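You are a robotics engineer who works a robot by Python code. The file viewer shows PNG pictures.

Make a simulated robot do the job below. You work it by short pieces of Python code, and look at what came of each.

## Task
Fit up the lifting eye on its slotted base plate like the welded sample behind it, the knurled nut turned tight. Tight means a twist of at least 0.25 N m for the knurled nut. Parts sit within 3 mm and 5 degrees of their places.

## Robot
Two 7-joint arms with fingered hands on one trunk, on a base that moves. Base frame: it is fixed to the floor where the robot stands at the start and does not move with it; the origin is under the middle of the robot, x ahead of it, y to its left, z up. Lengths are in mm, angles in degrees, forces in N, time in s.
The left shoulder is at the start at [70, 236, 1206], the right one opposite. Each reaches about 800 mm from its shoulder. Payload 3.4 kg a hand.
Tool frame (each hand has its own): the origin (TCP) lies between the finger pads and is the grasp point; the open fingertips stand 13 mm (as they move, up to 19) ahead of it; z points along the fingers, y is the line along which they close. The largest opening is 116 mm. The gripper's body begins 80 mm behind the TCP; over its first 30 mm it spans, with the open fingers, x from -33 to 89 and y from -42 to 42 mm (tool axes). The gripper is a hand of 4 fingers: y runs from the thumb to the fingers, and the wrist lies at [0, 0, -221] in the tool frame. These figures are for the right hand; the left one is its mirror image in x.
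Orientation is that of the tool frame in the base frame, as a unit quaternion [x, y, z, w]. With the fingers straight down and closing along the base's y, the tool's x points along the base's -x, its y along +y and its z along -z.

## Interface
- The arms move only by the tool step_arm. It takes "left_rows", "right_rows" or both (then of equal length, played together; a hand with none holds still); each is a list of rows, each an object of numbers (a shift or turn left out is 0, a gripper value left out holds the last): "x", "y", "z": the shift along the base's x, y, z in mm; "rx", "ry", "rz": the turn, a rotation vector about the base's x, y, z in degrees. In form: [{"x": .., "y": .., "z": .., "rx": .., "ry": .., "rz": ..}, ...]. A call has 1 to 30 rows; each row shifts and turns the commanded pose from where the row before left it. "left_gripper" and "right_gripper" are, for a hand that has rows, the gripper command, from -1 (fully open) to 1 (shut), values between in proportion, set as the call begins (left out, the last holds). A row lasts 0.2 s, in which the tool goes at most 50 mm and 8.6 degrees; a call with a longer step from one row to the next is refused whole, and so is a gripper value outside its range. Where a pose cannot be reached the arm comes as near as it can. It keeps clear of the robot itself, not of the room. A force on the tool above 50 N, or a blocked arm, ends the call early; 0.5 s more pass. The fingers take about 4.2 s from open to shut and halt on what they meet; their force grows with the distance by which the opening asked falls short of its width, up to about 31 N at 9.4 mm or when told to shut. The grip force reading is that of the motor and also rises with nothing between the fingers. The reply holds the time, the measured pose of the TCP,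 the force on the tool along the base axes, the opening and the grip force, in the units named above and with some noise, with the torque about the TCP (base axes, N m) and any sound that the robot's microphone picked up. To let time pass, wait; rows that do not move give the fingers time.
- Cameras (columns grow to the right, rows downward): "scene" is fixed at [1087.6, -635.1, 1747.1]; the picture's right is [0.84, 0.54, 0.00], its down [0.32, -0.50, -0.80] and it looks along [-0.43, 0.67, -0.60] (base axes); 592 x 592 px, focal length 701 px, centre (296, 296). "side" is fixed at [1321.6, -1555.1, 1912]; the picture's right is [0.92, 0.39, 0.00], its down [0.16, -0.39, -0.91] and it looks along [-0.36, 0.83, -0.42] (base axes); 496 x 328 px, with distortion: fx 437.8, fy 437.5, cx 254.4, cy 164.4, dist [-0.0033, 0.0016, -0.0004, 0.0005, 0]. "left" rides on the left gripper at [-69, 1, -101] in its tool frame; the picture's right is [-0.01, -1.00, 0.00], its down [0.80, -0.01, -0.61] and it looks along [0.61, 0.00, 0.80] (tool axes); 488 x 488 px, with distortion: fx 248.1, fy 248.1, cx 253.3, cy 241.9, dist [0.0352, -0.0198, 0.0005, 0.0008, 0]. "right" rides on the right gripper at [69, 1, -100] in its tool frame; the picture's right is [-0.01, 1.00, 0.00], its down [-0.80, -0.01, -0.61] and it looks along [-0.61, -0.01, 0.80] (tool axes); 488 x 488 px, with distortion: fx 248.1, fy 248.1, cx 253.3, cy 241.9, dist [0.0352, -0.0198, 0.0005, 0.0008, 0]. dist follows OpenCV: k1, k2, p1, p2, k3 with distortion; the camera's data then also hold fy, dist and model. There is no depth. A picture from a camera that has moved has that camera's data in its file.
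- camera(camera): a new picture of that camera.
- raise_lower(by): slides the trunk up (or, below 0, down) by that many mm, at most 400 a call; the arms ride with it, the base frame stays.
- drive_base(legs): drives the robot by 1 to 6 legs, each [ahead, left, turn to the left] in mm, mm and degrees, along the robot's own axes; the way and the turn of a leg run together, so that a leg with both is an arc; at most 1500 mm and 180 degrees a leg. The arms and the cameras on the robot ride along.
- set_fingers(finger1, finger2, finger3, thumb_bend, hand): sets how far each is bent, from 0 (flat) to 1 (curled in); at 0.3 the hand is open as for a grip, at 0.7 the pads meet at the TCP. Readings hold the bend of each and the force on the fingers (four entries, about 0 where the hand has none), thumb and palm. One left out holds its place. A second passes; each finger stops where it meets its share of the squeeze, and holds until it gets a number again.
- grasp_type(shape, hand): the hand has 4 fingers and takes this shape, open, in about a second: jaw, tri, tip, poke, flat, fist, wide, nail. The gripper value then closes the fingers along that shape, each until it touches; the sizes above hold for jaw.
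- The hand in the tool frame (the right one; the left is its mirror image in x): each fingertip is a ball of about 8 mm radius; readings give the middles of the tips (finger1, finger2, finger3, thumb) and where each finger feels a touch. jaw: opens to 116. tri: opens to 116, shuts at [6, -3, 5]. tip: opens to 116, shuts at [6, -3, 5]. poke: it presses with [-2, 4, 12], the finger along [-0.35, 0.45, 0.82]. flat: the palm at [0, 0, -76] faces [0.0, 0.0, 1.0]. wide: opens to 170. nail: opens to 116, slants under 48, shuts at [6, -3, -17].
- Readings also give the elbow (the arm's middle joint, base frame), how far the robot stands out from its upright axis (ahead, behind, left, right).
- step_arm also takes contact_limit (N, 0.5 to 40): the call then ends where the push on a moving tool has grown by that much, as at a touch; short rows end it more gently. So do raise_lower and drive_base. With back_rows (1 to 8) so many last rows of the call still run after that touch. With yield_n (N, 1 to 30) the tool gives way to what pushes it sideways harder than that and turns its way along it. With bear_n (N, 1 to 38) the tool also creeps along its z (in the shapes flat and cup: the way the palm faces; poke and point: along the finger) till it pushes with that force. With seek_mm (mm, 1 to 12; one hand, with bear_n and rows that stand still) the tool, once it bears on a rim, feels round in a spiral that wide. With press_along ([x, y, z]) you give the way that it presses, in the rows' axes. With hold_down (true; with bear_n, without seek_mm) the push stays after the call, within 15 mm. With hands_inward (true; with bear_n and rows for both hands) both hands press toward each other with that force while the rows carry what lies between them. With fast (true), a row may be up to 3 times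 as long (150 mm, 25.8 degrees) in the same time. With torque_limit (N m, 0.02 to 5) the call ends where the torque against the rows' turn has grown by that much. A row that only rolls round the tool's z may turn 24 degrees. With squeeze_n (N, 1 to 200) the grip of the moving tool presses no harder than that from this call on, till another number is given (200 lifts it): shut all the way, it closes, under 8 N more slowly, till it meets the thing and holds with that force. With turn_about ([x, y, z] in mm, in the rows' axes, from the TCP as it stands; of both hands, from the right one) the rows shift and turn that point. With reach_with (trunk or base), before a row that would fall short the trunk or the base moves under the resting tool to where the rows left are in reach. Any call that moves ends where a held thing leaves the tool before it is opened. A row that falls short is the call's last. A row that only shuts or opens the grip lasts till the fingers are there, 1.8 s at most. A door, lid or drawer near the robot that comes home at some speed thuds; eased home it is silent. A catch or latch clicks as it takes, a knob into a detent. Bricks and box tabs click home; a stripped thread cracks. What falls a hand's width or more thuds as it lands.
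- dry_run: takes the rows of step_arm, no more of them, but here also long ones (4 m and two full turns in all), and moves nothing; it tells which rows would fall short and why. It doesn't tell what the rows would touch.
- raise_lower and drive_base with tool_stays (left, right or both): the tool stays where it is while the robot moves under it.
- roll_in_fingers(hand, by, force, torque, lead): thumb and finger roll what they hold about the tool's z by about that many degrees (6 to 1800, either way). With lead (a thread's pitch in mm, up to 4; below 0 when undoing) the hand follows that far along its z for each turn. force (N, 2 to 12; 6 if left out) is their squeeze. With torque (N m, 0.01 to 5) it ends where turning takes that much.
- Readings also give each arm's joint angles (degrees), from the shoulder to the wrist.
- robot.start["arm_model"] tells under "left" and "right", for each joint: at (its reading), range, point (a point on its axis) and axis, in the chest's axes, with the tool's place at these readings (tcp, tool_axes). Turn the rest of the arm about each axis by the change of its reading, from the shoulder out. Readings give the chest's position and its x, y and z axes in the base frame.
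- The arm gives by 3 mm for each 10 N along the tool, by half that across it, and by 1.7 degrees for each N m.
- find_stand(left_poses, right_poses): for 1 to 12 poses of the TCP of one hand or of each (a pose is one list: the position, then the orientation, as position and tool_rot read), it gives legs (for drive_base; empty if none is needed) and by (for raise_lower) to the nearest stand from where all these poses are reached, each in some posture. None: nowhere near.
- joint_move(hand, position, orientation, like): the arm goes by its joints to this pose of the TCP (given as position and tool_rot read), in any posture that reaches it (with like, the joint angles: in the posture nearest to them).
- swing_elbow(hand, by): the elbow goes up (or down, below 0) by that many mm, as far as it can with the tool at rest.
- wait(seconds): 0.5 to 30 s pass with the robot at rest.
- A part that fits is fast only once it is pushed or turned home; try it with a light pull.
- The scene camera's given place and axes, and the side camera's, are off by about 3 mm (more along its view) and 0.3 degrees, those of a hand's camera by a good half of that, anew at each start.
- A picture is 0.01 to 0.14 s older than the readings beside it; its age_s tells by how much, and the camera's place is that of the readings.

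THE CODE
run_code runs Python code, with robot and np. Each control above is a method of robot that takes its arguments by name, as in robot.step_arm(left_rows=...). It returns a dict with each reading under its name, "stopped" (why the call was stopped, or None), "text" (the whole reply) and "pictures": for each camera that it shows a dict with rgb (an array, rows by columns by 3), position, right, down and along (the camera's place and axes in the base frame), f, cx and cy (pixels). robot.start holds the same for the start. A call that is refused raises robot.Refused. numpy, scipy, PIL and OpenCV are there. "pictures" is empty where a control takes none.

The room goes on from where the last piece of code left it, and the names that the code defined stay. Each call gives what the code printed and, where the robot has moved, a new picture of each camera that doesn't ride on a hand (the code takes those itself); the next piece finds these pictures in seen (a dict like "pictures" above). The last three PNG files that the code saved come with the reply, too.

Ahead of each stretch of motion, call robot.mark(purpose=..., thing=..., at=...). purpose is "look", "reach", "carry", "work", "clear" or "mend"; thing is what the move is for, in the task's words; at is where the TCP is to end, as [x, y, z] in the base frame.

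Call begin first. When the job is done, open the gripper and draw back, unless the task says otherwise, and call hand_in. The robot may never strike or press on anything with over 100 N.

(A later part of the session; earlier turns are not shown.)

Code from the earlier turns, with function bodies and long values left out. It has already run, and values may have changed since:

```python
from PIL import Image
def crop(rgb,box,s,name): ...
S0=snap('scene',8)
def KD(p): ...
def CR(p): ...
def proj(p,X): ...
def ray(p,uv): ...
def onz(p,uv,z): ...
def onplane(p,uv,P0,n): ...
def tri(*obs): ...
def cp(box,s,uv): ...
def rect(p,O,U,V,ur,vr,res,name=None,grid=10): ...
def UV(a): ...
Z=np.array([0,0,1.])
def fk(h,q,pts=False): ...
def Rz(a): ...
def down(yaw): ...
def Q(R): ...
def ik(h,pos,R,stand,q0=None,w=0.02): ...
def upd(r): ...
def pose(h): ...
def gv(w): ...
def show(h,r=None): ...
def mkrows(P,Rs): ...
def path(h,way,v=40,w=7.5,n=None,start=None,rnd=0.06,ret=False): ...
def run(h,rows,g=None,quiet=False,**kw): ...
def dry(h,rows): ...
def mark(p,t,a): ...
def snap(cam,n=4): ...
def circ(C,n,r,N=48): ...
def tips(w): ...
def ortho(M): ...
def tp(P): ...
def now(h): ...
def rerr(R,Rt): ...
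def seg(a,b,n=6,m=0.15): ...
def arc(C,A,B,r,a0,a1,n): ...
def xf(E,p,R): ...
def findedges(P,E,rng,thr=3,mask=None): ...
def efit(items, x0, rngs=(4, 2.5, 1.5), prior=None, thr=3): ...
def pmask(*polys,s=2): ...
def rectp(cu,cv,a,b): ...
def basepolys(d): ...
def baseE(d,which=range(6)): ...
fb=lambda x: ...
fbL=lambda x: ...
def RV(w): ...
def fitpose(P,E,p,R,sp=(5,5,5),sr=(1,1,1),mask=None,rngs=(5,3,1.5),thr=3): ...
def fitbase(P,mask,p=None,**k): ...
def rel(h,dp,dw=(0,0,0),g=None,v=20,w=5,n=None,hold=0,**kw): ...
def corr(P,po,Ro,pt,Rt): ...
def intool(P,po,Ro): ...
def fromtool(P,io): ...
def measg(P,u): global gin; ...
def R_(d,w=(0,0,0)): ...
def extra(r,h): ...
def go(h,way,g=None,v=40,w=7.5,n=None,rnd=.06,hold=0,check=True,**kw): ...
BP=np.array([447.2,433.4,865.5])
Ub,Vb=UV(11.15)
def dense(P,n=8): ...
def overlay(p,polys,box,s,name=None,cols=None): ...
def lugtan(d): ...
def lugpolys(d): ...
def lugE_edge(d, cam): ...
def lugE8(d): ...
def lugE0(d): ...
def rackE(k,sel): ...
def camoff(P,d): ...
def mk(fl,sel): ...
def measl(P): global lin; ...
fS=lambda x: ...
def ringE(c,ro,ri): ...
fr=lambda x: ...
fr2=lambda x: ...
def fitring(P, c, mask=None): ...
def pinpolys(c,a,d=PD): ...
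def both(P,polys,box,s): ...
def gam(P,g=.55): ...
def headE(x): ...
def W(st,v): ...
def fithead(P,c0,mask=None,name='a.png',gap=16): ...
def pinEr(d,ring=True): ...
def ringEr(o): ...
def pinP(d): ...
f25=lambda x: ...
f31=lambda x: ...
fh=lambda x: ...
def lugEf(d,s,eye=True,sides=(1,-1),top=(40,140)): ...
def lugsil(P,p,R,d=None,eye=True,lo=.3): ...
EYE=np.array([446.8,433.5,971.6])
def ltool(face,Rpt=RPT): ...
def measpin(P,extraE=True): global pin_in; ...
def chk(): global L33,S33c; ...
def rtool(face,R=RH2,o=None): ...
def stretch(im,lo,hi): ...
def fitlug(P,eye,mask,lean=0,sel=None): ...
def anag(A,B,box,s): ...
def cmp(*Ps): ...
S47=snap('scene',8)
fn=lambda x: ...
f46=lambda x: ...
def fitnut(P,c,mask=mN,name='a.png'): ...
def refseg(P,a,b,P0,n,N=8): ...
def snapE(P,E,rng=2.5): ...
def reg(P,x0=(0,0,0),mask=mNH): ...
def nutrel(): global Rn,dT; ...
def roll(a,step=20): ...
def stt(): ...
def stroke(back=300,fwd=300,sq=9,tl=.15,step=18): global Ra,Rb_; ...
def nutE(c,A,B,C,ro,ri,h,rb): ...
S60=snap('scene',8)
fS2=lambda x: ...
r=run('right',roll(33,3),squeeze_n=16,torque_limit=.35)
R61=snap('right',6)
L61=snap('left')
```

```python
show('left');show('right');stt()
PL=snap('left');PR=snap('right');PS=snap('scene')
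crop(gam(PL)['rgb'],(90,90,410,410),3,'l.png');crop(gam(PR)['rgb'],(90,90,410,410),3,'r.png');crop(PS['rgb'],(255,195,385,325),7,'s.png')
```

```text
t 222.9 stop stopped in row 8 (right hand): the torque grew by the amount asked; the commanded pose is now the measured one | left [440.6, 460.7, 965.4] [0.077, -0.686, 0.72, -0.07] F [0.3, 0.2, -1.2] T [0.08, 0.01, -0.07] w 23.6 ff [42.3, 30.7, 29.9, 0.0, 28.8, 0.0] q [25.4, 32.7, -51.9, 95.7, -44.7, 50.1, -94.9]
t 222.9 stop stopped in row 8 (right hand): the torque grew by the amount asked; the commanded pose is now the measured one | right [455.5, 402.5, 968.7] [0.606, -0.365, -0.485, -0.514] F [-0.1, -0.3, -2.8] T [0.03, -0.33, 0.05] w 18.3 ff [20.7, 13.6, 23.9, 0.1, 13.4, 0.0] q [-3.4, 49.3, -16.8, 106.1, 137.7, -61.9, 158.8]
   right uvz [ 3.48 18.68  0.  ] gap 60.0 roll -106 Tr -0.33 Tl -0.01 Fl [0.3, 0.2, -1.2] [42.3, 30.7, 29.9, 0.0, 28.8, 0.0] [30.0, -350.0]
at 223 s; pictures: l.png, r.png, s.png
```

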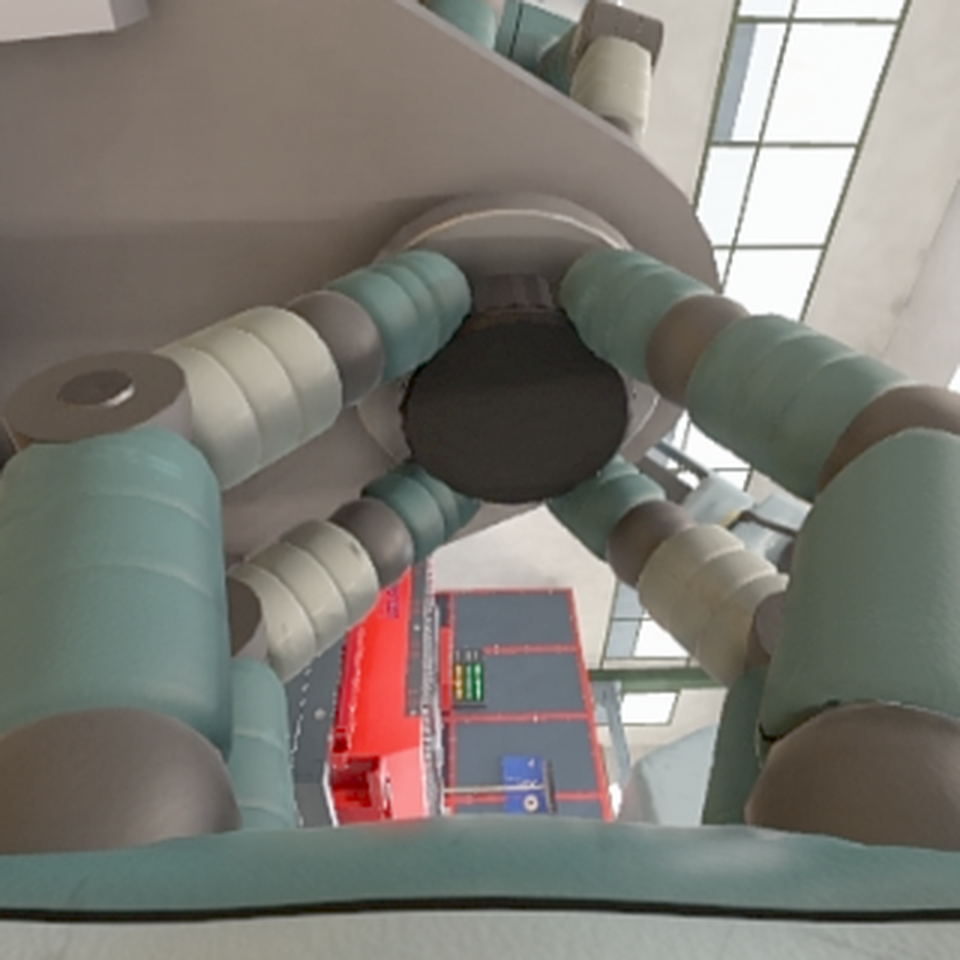

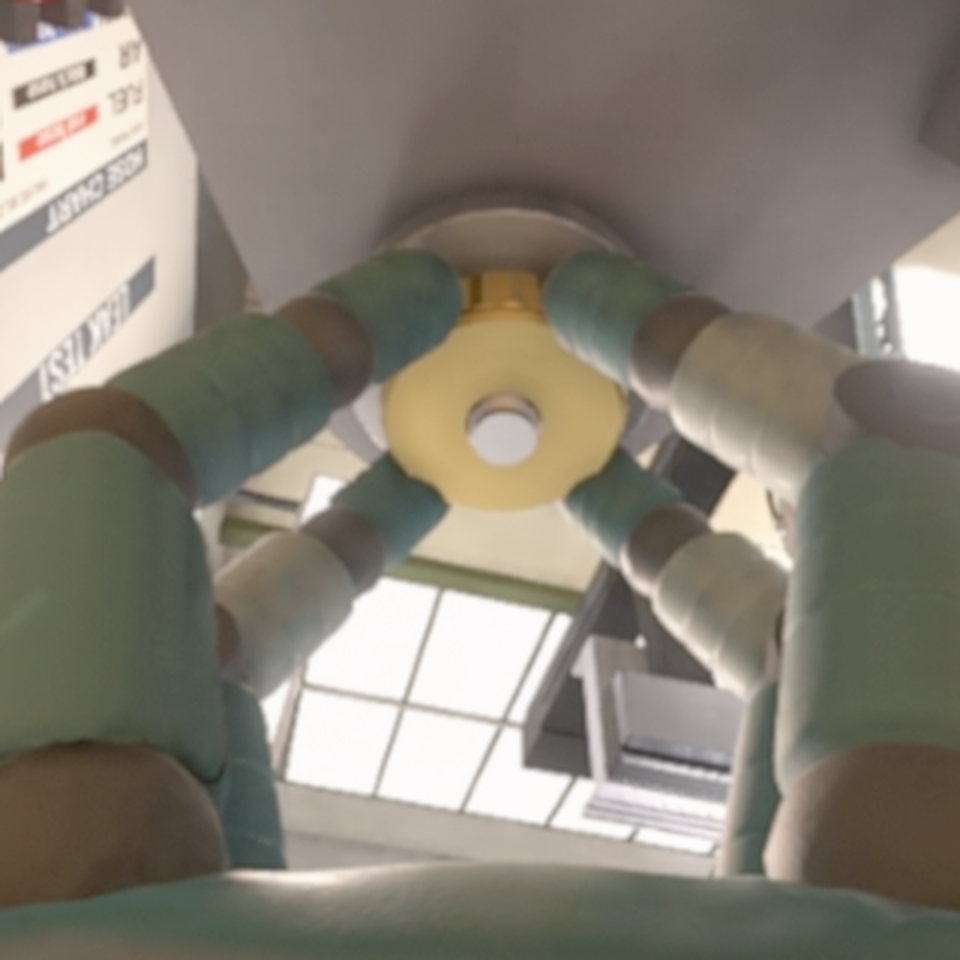

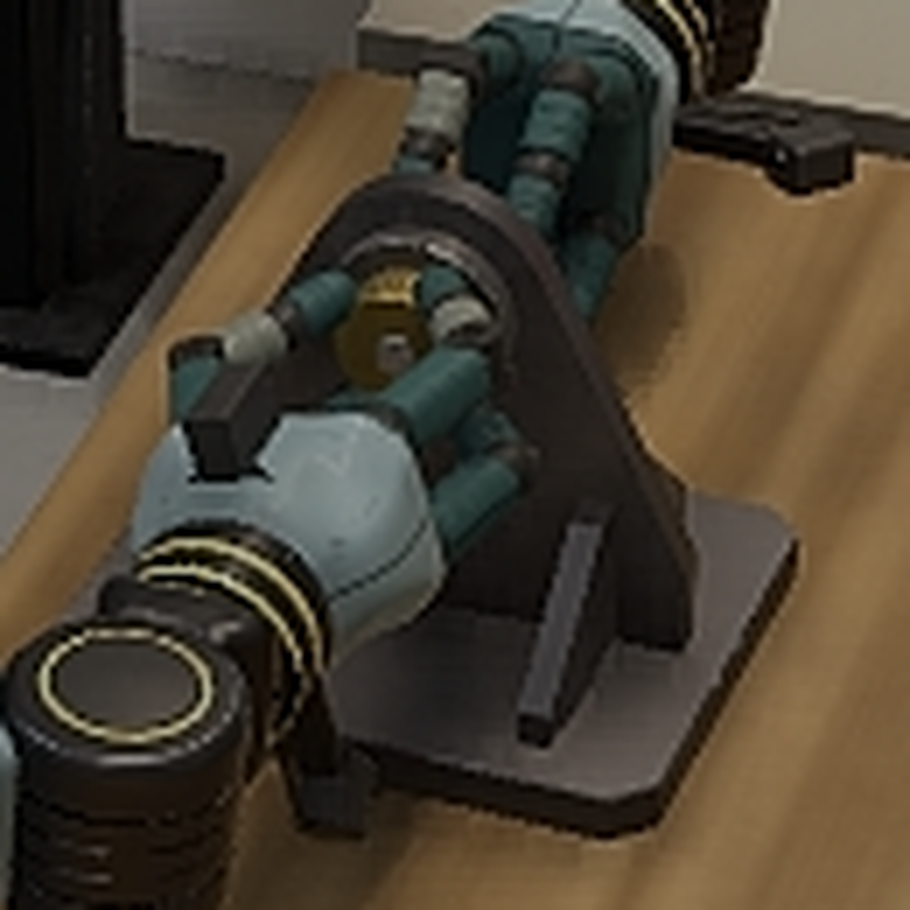

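```python
mark('clear','pin',pose('left')[0]+Vb*70)
r=run('left',[{'x':0.}]*4,g=gv(40));extra(r,'left');show('right');stt()
PL2=snap('left');PR2=snap('right')
crop(gam(PL2)['rgb'],(150,120,370,340),4,'l.png');crop(gam(PR2)['rgb'],(150,120,370,340),4,'r.png')
```

```text
t 224.4 stop None | left [440.5, 460.6, 965.6] [0.077, -0.686, 0.72, -0.071] F [1.6, 1.2, 0.3] T [0.01, -0.02, -0.02] w 41.1 ff [0.1, 0.0, 0.1, 0.0, 0.1, 0.0] q [25.2, 32.7, -51.8, 95.8, -44.6, 50.0, -95.0]
   mean F [-0.22, 0.44, -0.48]
t 224.4 stop None | right [455.4, 402.2, 968.5] [0.605, -0.366, -0.485, -0.515] F [0.5, 0.1, -2.8] T [0.05, -0.24, 0.05] w 18.3 ff [19.8, 13.4, 24.1, 0.1, 13.5, 0.1] q [-3.4, 49.2, -16.8, 106.0, 137.7, -62.0, 158.8]
   right uvz [ 3.32 18.41 -0.2 ] gap 60.2 roll -106 Tr -0.25 Tl -0.02 Fl [1.6, 1.2, 0.3] [0.1, 0.0, 0.1, 0.0, 0.1, 0.0] [30.0, -350.0]
at 224 s; pictures: scene, side, l.png, r.png
```

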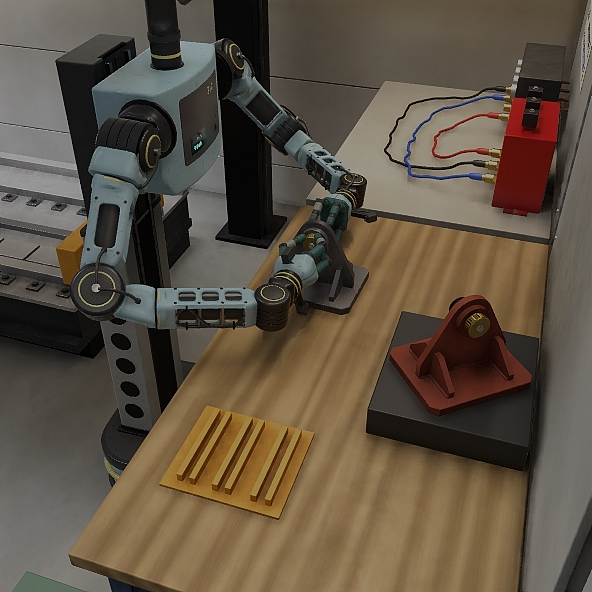

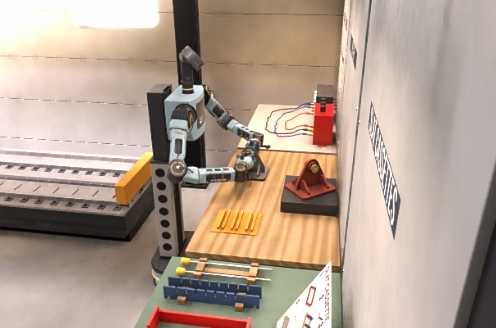

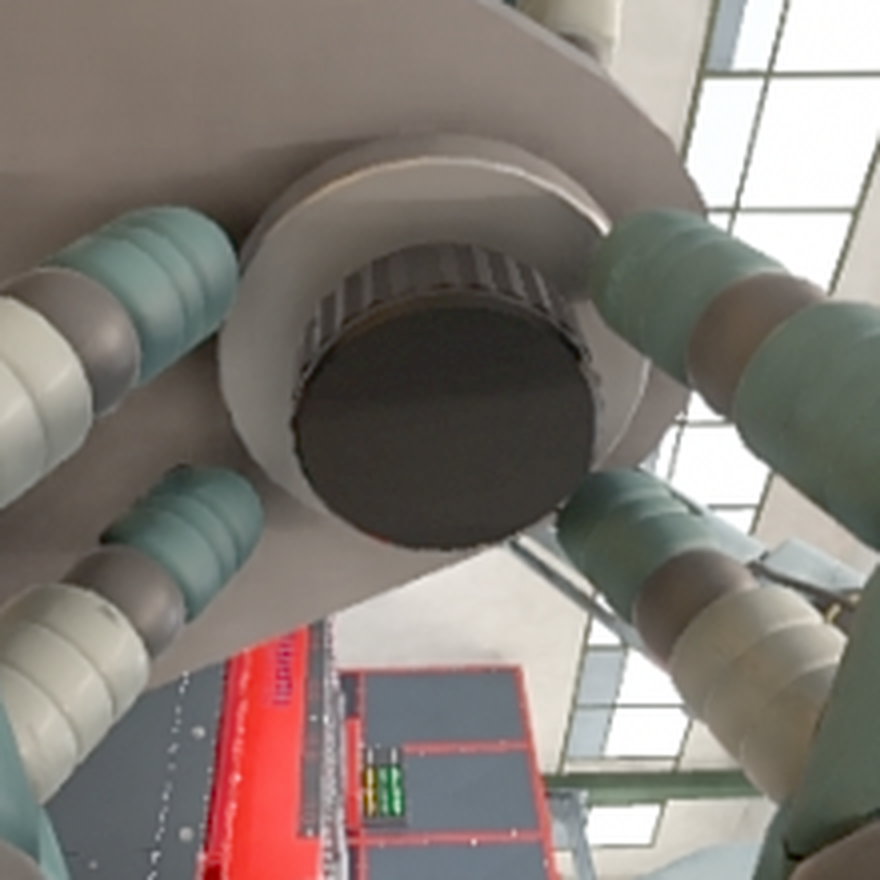

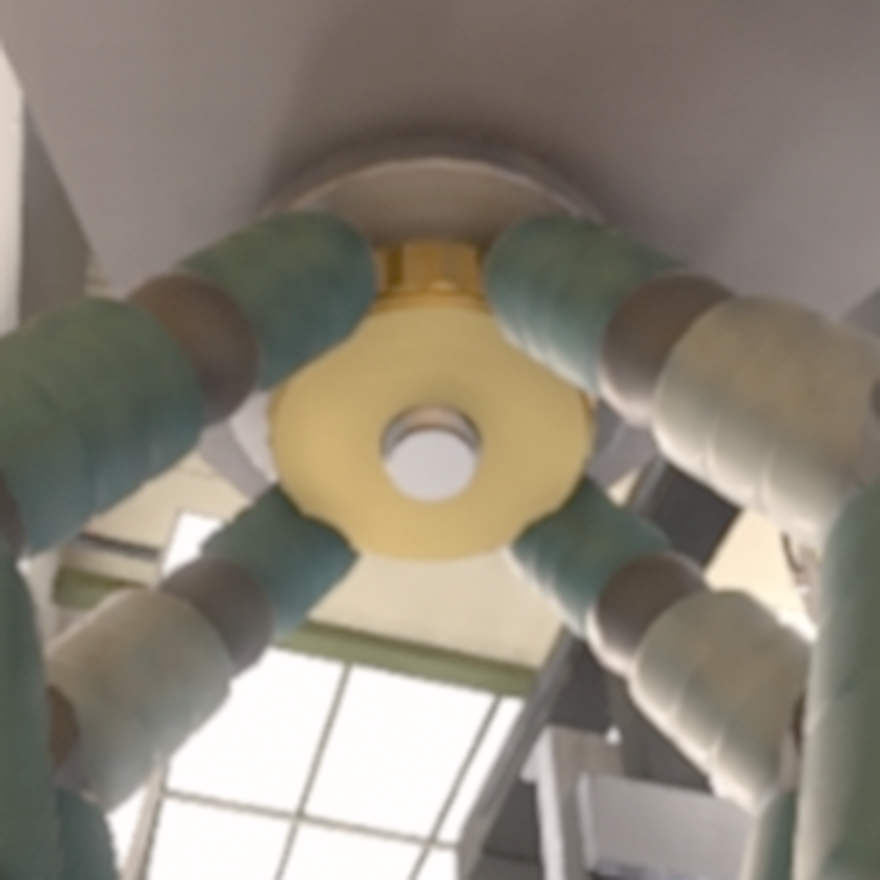

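```python
mark('work','knurled nut',pose('right')[0])
r=run('right',roll(22,1.5),squeeze_n=18,torque_limit=.2);extra(r,'right');stt()
PL3=snap('left');PR3=snap('right')
crop(gam(PL3)['rgb'],(150,120,370,340),4,'l.png');crop(gam(PR3)['rgb'],(150,120,370,340),4,'r.png')
print(r['text'])
```

```text
t 225.5 stop stopped in row 4 (right hand): the torque grew by the amount asked; the commanded pose is now the measured one | right [455.1, 402.6, 968.5] [0.6, -0.369, -0.493, -0.51] F [-0.1, -1.0, -3.1] T [0.04, -0.34, 0.0] w 18.2 ff [24.7, 15.4, 29.0, 0.0, 15.1, 0.0] q [-3.1, 49.1, -17.1, 105.6, 138.2, -62.3, 159.6]
    stopped in row 4 (right hand): the torque grew by the amount asked; the commanded pose is now the measured one
   right uvz [ 3.1  18.86 -0.2 ] gap 59.8 roll -104 Tr -0.34 Tl 0.01 Fl [-0.1, 0.8, -0.2] [0.0, 0.0, 0.2, 0.0, 0.0, 0.1] [30.0, -350.0]
time_s: 225.5
left_position: [440.5, 460.7, 965.7]
left_tool_rot: [0.076, -0.685, 0.721, -0.071]
left_wrist_force: [-0.1, 0.8, -0.2]
left_ft_torque: [-0.03, 0.0, 0.01]
left_gripper_width: 40.6
left_finger_force: 0.0
left_shape: jaw
left_bend: [0.56, 0.56, 0.56, 0.56]
left_finger forces: [0.0, 0.0, 0.2, 0.0, 0.0, 0.1]
left_fingertips: [[-19.5, 27.4, 4.1], [19.3, 28.5, 4.4], [18.4, -28.1, 4.8], [-19.1, -27.5, 5.1]]
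left_joint angles: [25.3, 32.6, -51.8, 95.7, -44.6, 50.0, -95.0]
left_elbow: [117.8, 804.3, 990.2]
right_position: [455.1, 402.6, 968.5]
right_tool_rot: [0.6, -0.369, -0.493, -0.51]
right_wrist_force: [-0.1, -1.0, -3.1]
right_ft_torque: [0.04, -0.34, 0.0]
right_gripper_width: 18.2
right_finger_force: 17.8
right_shape: jaw
right_bend: [0.66, 0.63, 0.65, 0.65]
right_finger forces: [24.7, 15.4, 29.0, 0.0, 15.1, 0.0]
right_fingertips: [[18.9, 15.3, 2.6], [-19.4, 19.3, 4.4], [-19.7, -15.2, 3.7], [19.7, -12.6, 2.7]]
right_touch: [[14.6, 12.1, 3.0], [-15.2, 14.7, 3.2], [-15.0, -13.3, 3.8], [14.4, -9.8, 3.4]]
right_joint angles: [-3.1, 49.1, -17.1, 105.6, 138.2, -62.3, 159.6]
right_elbow: [254.1, 8.0, 1015.5]
right joints allow a turn about the tool's z of: [30.0, -350.0]
trunk travel left (down, up): [-710.0, 230.0]
robot x, y, heading: [43.5, 402.8, 17.3]
stands out: [502.0, 263.0, 441.0, 514.0]
chest position: [47.3, 399.6, 1201.7]
chest axes: [[0.9552, 0.2959, -0.002], [-0.2959, 0.9552, 0.0007], [0.0021, -0.0001, 1.0]]
stopped in row 4 (right hand): the torque grew by the amount asked; the commanded pose is now the measured one
at 226 s; pictures: scene, side, l.png, r.png
```

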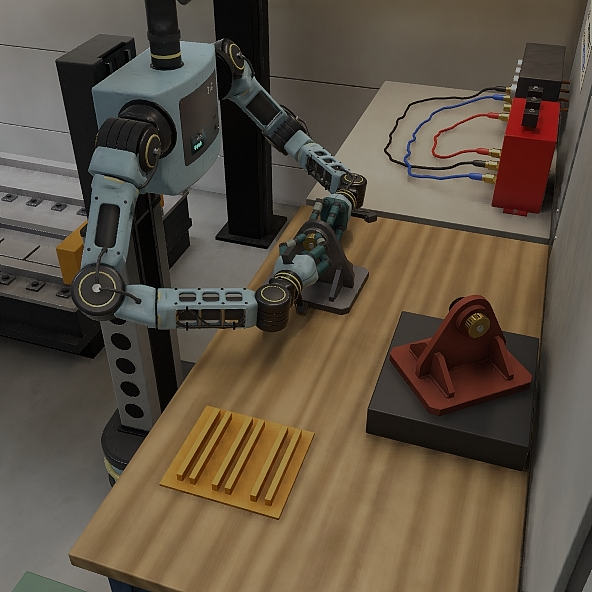

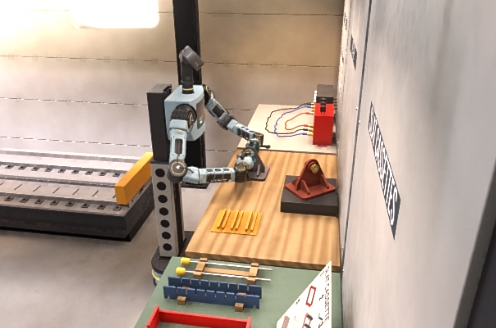

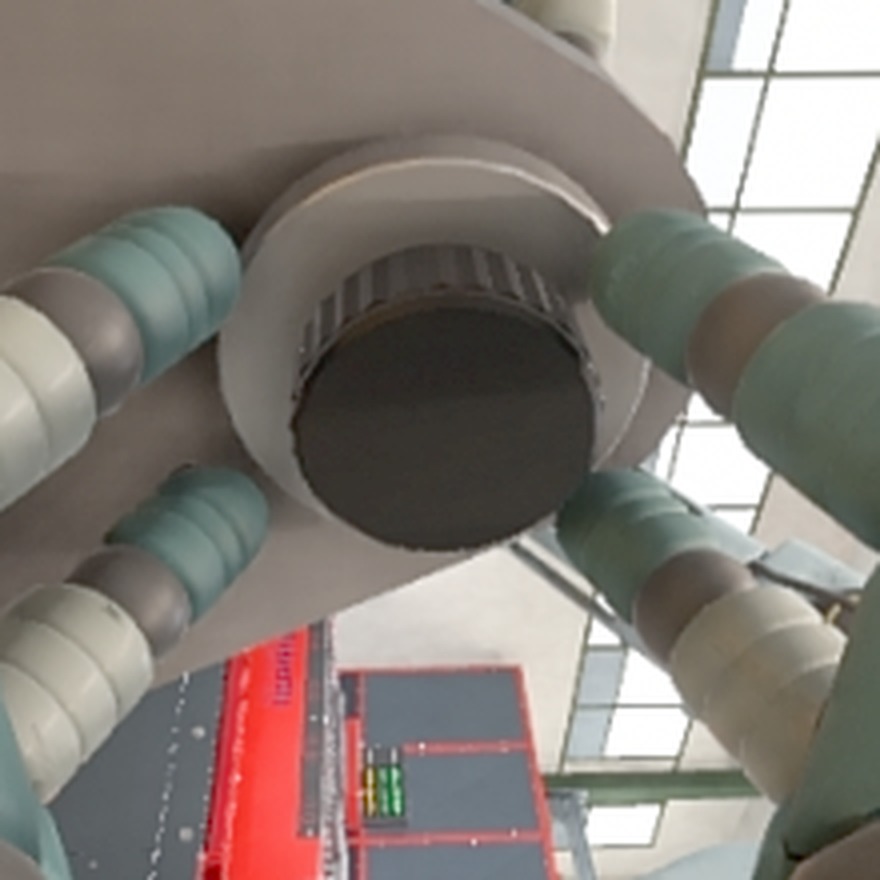

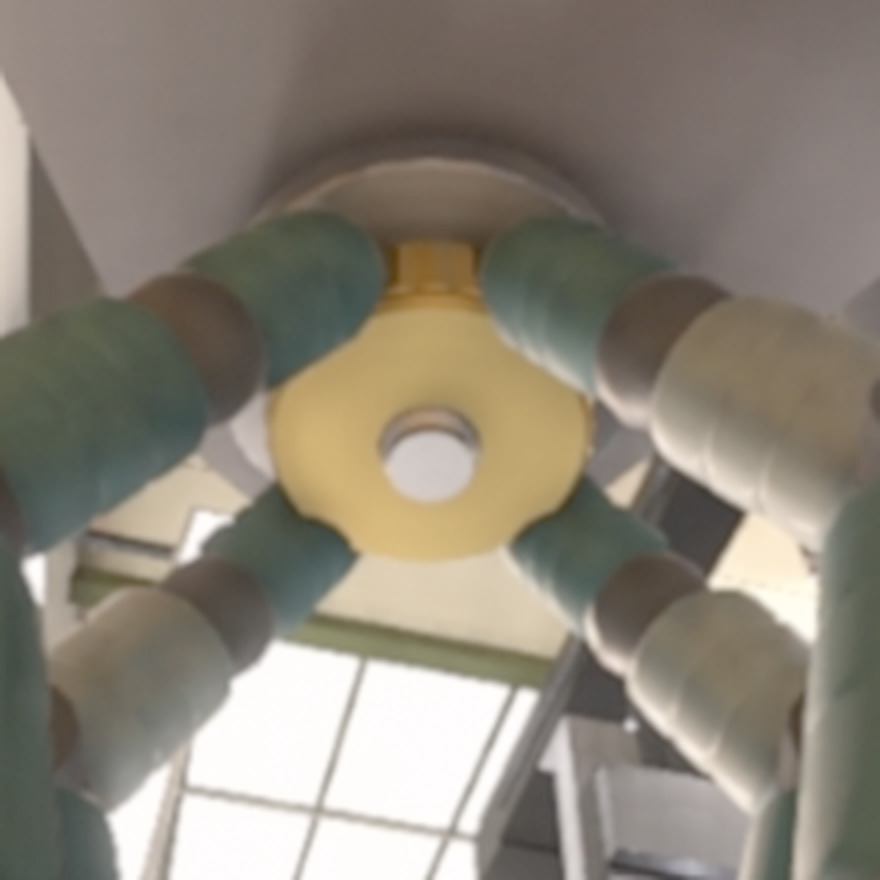

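```python
def back(sg):
    ds=[4,8,12,16,18,18,14,8,2]; dz=[0,0,1,5,10,14,14,10,4]
    return [R_(sg*Vb*d+Z*z,0*Z) for d,z in zip(ds,dz)]
print(robot.dry_run(right_rows=back(-1))['text'][-600:])
print(robot.dry_run(left_rows=back(1))['text'][-600:])
```

```text
every row is in reach
right fingertips at the last pose, as now bent (base frame): [[463.0, 306.0, 1006.0], [451.0, 304.0, 1042.0], [483.0, 311.0, 1050.0], [489.0, 312.0, 1011.0]]
every row is in reach
left fingertips at the last pose, as now bent (base frame): [[440.0, 558.0, 996.0], [403.0, 550.0, 996.0], [403.0, 552.0, 1052.0], [441.0, 560.0, 1052.0]]
at 226 s; pictures: scene, side
```

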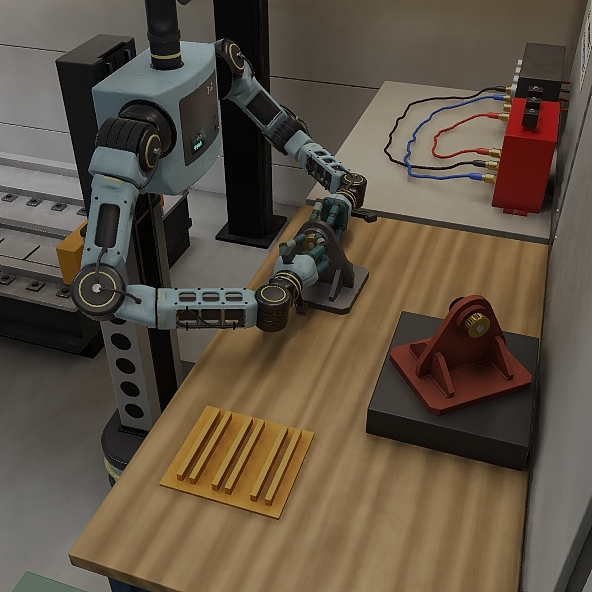

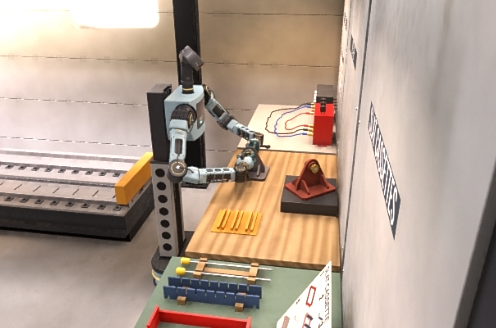

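```python
def back(sg):
    ds=[4,8,12,16,18,18,14,8,2]; dz=[0,0,1,3,6,8,8,6,2]; du=[0,0,0,3,9,14,16,12,4]
    return [R_(sg*Vb*d+Z*z-Ub*u,0*Z) for d,z,u in zip(ds,dz,du)]
print(robot.dry_run(right_rows=back(-1))['text'][:200])
print(robot.dry_run(left_rows=back(1))['text'][:200])
mark('clear','knurled nut',pose('right')[0]-Vb*100+Z*34-Ub*58)
r=run('right',[{'x':0.}]*4,g=gv(40));extra(r,'right');stt()
PL4=snap('left');PR4=snap('right')
crop(gam(PL4)['rgb'],(150,120,370,340),4,'l.png');crop(gam(PR4)['rgb'],(150,120,370,340),4,'r.png')
```

```text
every row is in reach
right fingertips at the last pose, as now bent (base frame): [[407.0, 295.0, 982.0], [394.0, 293.0, 1018.0], [426.0, 300.0, 1026.0], [432.0, 301.0, 987.0]]
every row is in reach
left fingertips at the last pose, as now bent (base frame): [[384.0, 546.0, 972.0], [346.0, 539.0, 972.0], [347.0, 540.0, 1028.0], [384.0, 548.0, 1028.0]]
t 227.1 stop None | right [455.0, 402.7, 968.8] [0.598, -0.375, -0.496, -0.507] F [0.0, 0.6, 0.1] T [0.01, 0.02, 0.02] w 40.3 ff [0.0, 0.0, 0.0, 0.0, 0.0, 0.0] q [-3.1, 49.4, -17.3, 105.8, 138.3, -62.0, 160.5]
   mean F [-0.13, -0.17, -1.06]
   right uvz [ 3.03 18.97  0.1 ] gap 59.7 roll -104 Tr 0.02 Tl 0.03 Fl [0.5, -0.4, 0.2] [0.0, 0.0, 0.0, 0.1, 0.0, 0.1] [30.0, -350.0]
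at 227 s; pictures: scene, side, l.png, r.png
```

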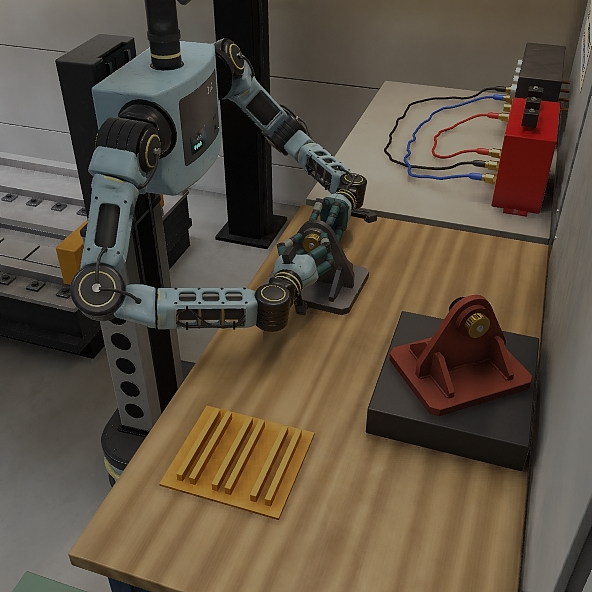

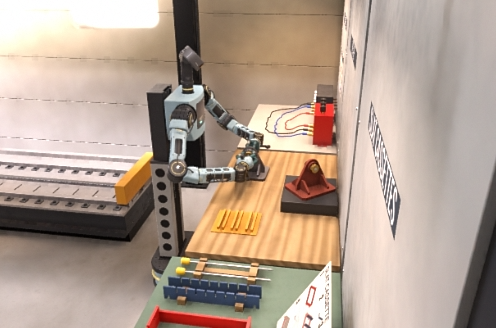

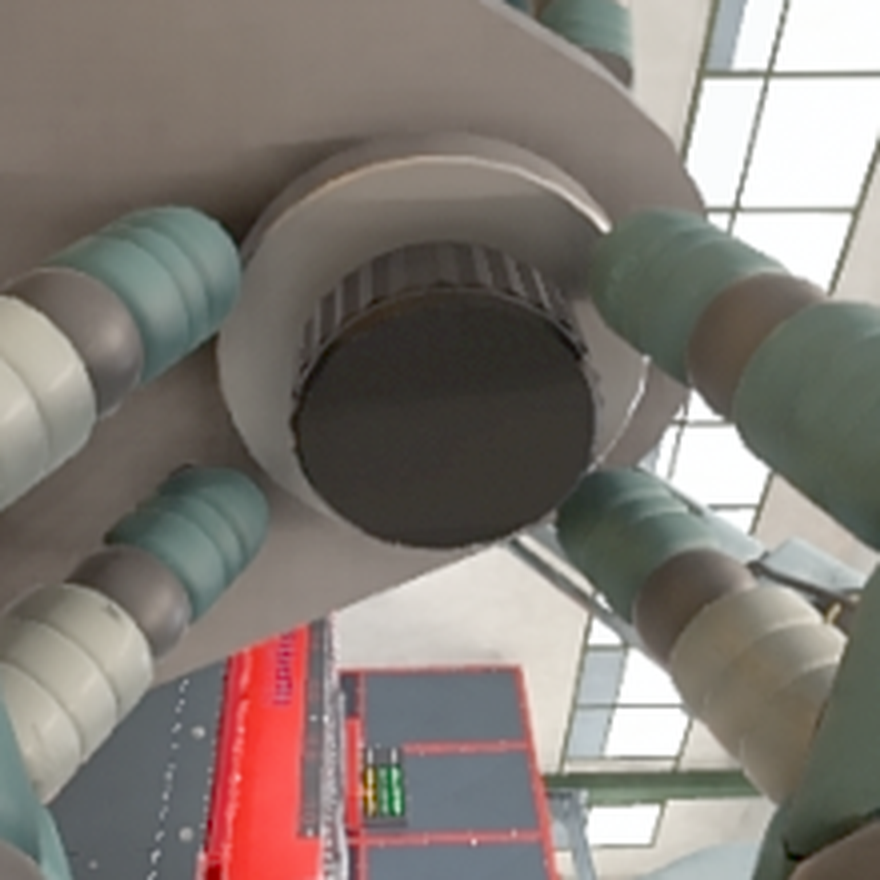

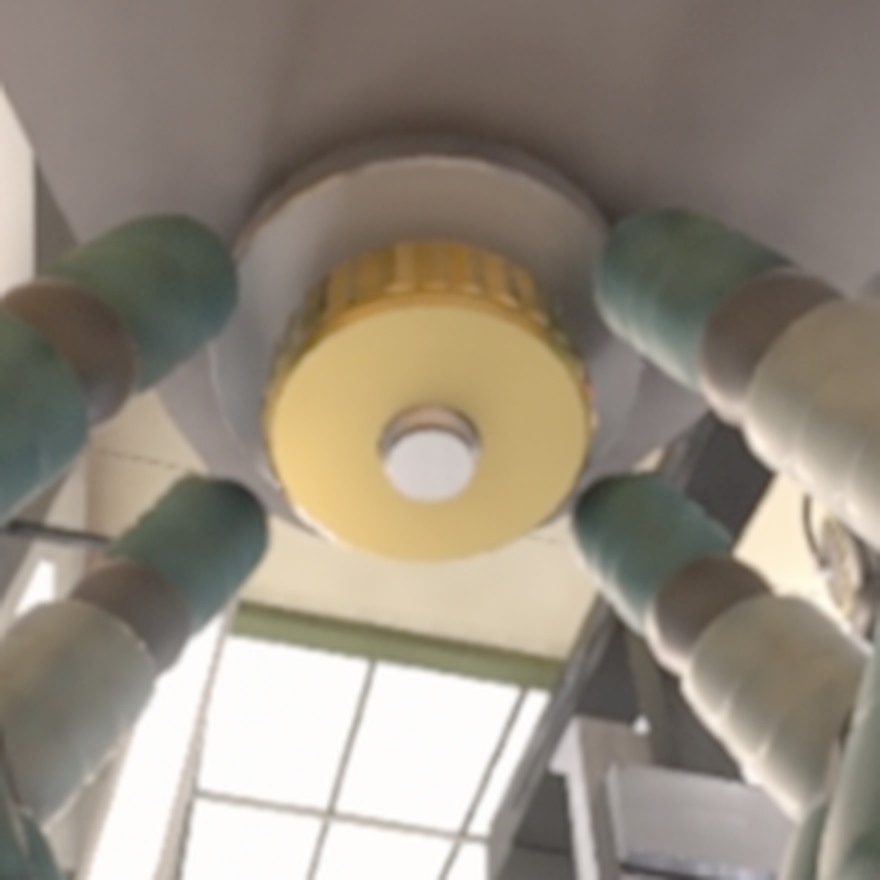

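```python
mark('clear','lifting eye',pose('right')[0]-Vb*100+Z*34-Ub*58)
r=upd(robot.step_arm(right_rows=back(-1),left_rows=back(1),left_gripper=gv(70),right_gripper=gv(70)));show('left');show('right');extra(r,'right')
PL5=snap('left');PR5=snap('right');PS5=snap('scene',8)
a=Image.fromarray(gam(PS5,.6)['rgb']).crop((255,195,385,325)).resize((780,780),Image.LANCZOS)
b=Image.fromarray(gam(PS5,.6)['rgb']).crop((380,275,540,435)).resize((780,780),Image.LANCZOS)
c=Image.new('RGB',(1560,780));c.paste(a,(0,0));c.paste(b,(780,0));c.save('s.png')
crop(gam(PL5,.7)['rgb'],(0,0,488,488),2,'l.png');crop(gam(PR5,.7)['rgb'],(0,0,488,488),2,'r.png')
```

```text
t 230.2 stop None | left [365.0, 547.7, 1000.7] [0.076, -0.685, 0.721, -0.071] F [0.5, 0.5, 0.6] T [-0.01, 0.0, 0.01] w 69.5 ff [0.0, 0.1, 0.1, 0.0, 0.0, 0.0] q [11.9, 54.2, -39.0, 112.7, -34.2, 54.9, -97.9]
t 230.2 stop None | right [418.2, 293.3, 1006.7] [0.598, -0.375, -0.496, -0.507] F [-0.4, -0.2, 0.3] T [0.03, 0.0, -0.02] w 70.0 ff [0.1, 0.0, 0.0, 0.0, 0.0, 0.1] q [-36.5, 59.3, 15.1, 113.6, 150.9, -72.4, 154.4]
at 230 s; pictures: scene, side, s.png, l.png, r.png
```

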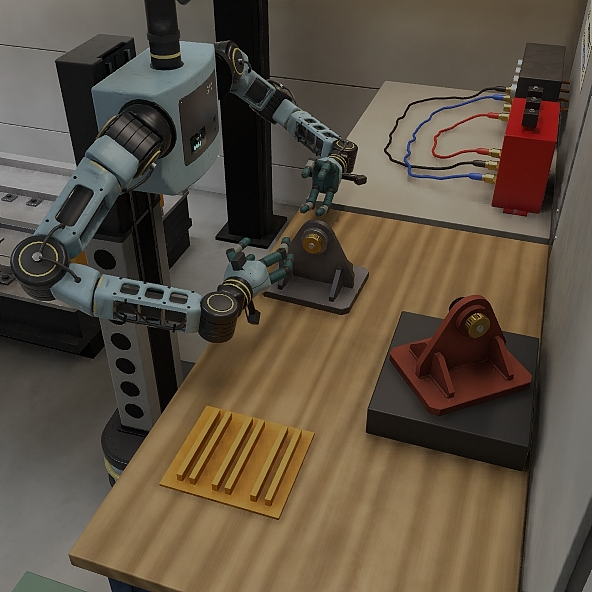

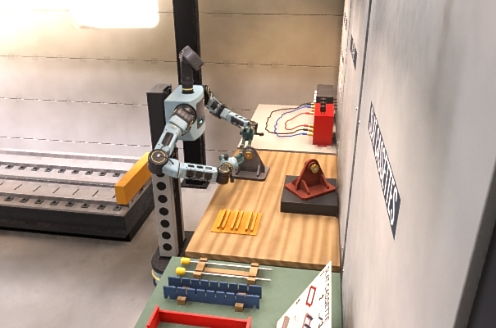

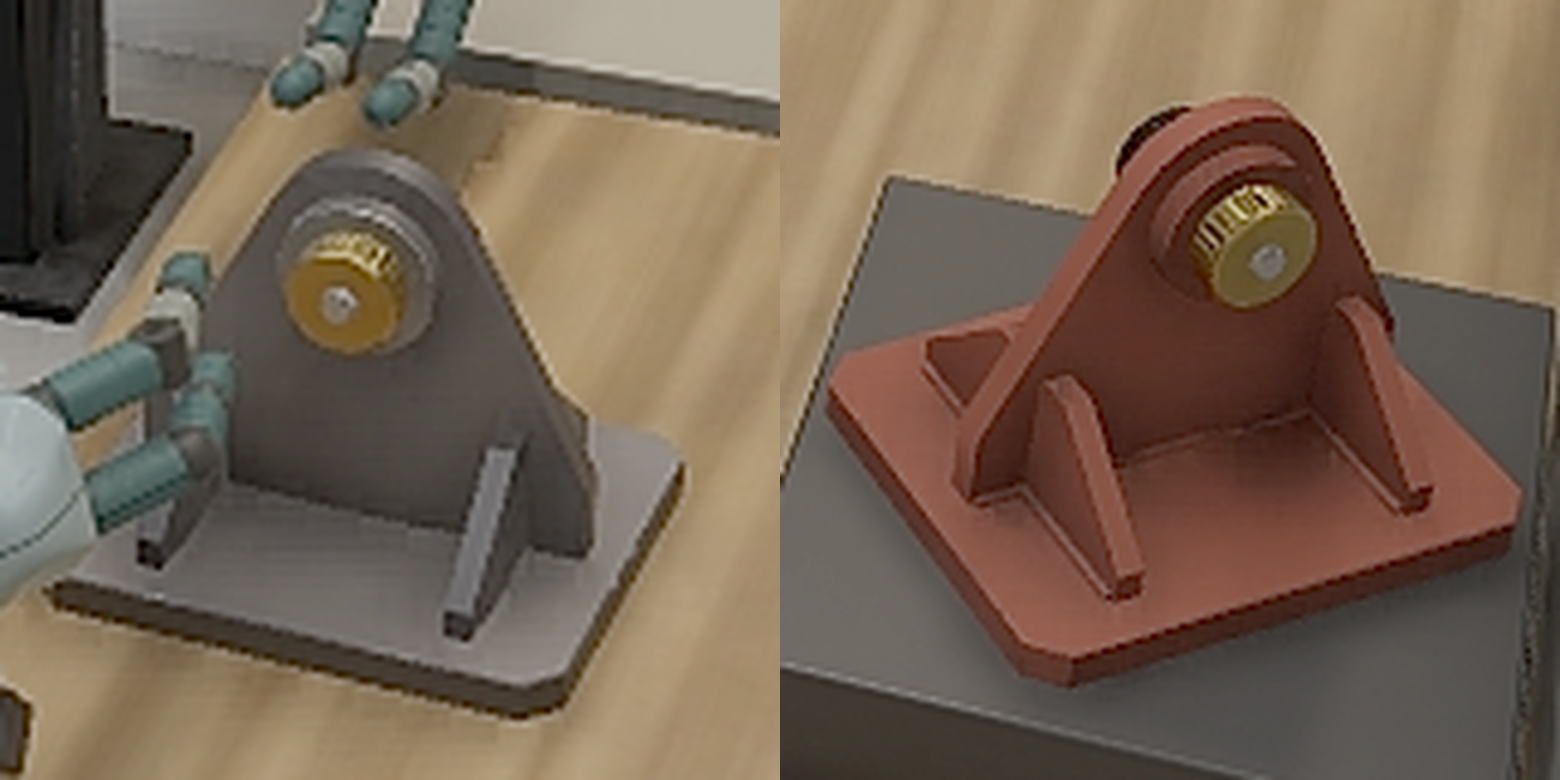

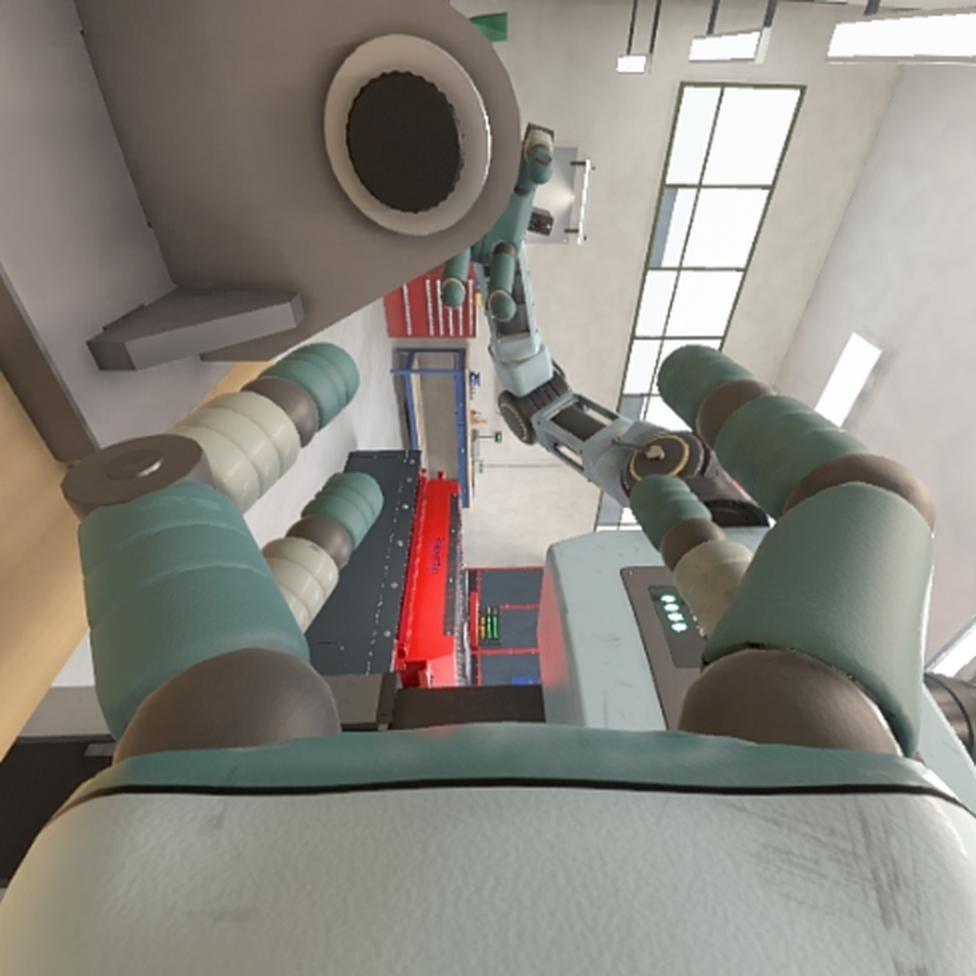

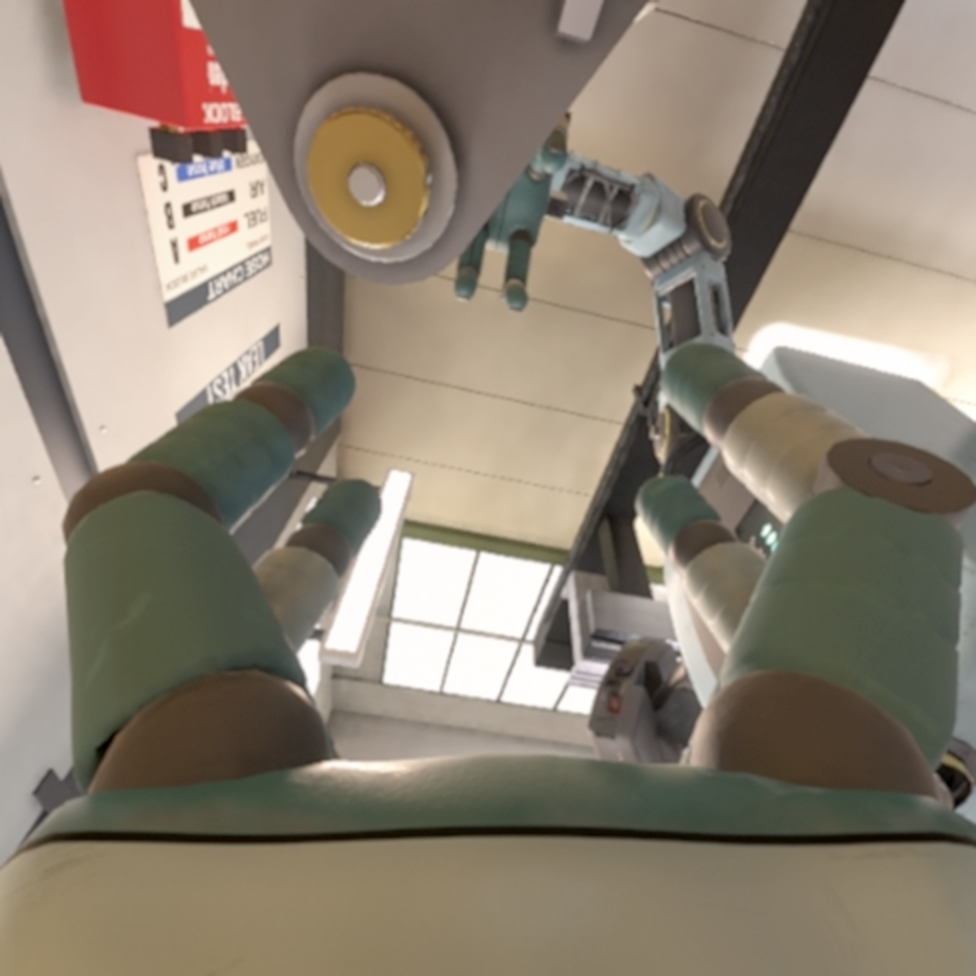

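```python
import cv2
from scipy.optimize import least_squares
from scipy.ndimage import map_coordinates, gaussian_filter
def prj_(P,X):
    X=np.atleast_2d(X)-P['position']
    M=np.array([P['right'],P['down'],P['along']]);u,s,vt=np.linalg.svd(M);M=u@vt
    K=np.array([[P['f'],0,P['cx']],[0,P.get('fy',P['f']),P['cy']],[0,0,1.]])
    d=np.array(P.get('dist',[0]*5),float)
    return cv2.projectPoints((X@M.T).reshape(-1,1,3),np.zeros(3),np.zeros(3),K,d)[0].reshape(-1,2)
def bp_(P,px,v):
    M=np.array([P['right'],P['down'],P['along']]);u,s,vt=np.linalg.svd(M);M=u@vt
    K=np.array([[P['f'],0,P['cx']],[0,P.get('fy',P['f']),P['cy']],[0,0,1.]])
    d=np.array(P.get('dist',[0]*5),float)
    n=cv2.undistortPoints(np.array(px,float).reshape(-1,1,2),K,d).reshape(-1,2)
    D=np.c_[n,np.ones(len(n))]@M
    t=(v-(P['position']-EYE)@Vb)/(D@Vb)
    X=P['position']+D*t[:,None]-EYE
    return np.c_[X@Ub,X@Z]
def circ(q):
    A=np.c_[2*q,np.ones(len(q))];s=np.linalg.lstsq(A,(q**2).sum(1),rcond=None)[0]
    r=np.sqrt(s[2]+s[0]**2+s[1]**2);return np.round([s[0],s[1],r,np.std(np.linalg.norm(q-s[:2],axis=1))],1)
h=lambda L:np.array(L)/2-.25
print('R lug',circ(bp_(PR5,h([(294,219),(312,245),(340,268),(370,280),(400,283),(430,277),(455,263),(480,235)]),-5)))
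print('R ring',circ(bp_(PR5,h([(365,73),(320,92),(295,150),(305,205),(340,247),(385,261),(430,243),(455,190),(445,130),(410,85)]),-13)))
print('R nut',circ(bp_(PR5,h([(355,111),(320,132),(307,170),(320,217),(370,247),(410,228),(425,185),(405,135)]),-29)))
print('L lug',circ(bp_(PL5,h([(480,30),(500,56),(514,90),(520,130),(516,170),(505,202),(485,232)]),5)))
print('L ring',circ(bp_(PL5,h([(395,35),(345,63),(325,125),(340,190),(380,227),(420,234),(465,208),(490,145),(477,83),(440,46)]),13)))
print('L head',circ(bp_(PL5,h([(398,71),(360,95),(346,140),(362,190),(405,213),(445,192),(460,145),(442,93)]),27)))
```

```text
R lug [ 1.2 -4.2 42.8  0.4]
R ring [ 2.  -1.6 29.5  0.6]
R nut [ 2.4 -0.9 20.   0.6]
L lug [ 0.2 -0.6 39.9  0.2]
L ring [-0.7 -1.1 29.   0.8]
L head [-1.  -1.1 19.   0.7]
at 230 s; pictures: none, as the robot has not moved
```

Request:
hand_in()

```text
Handed in.
```

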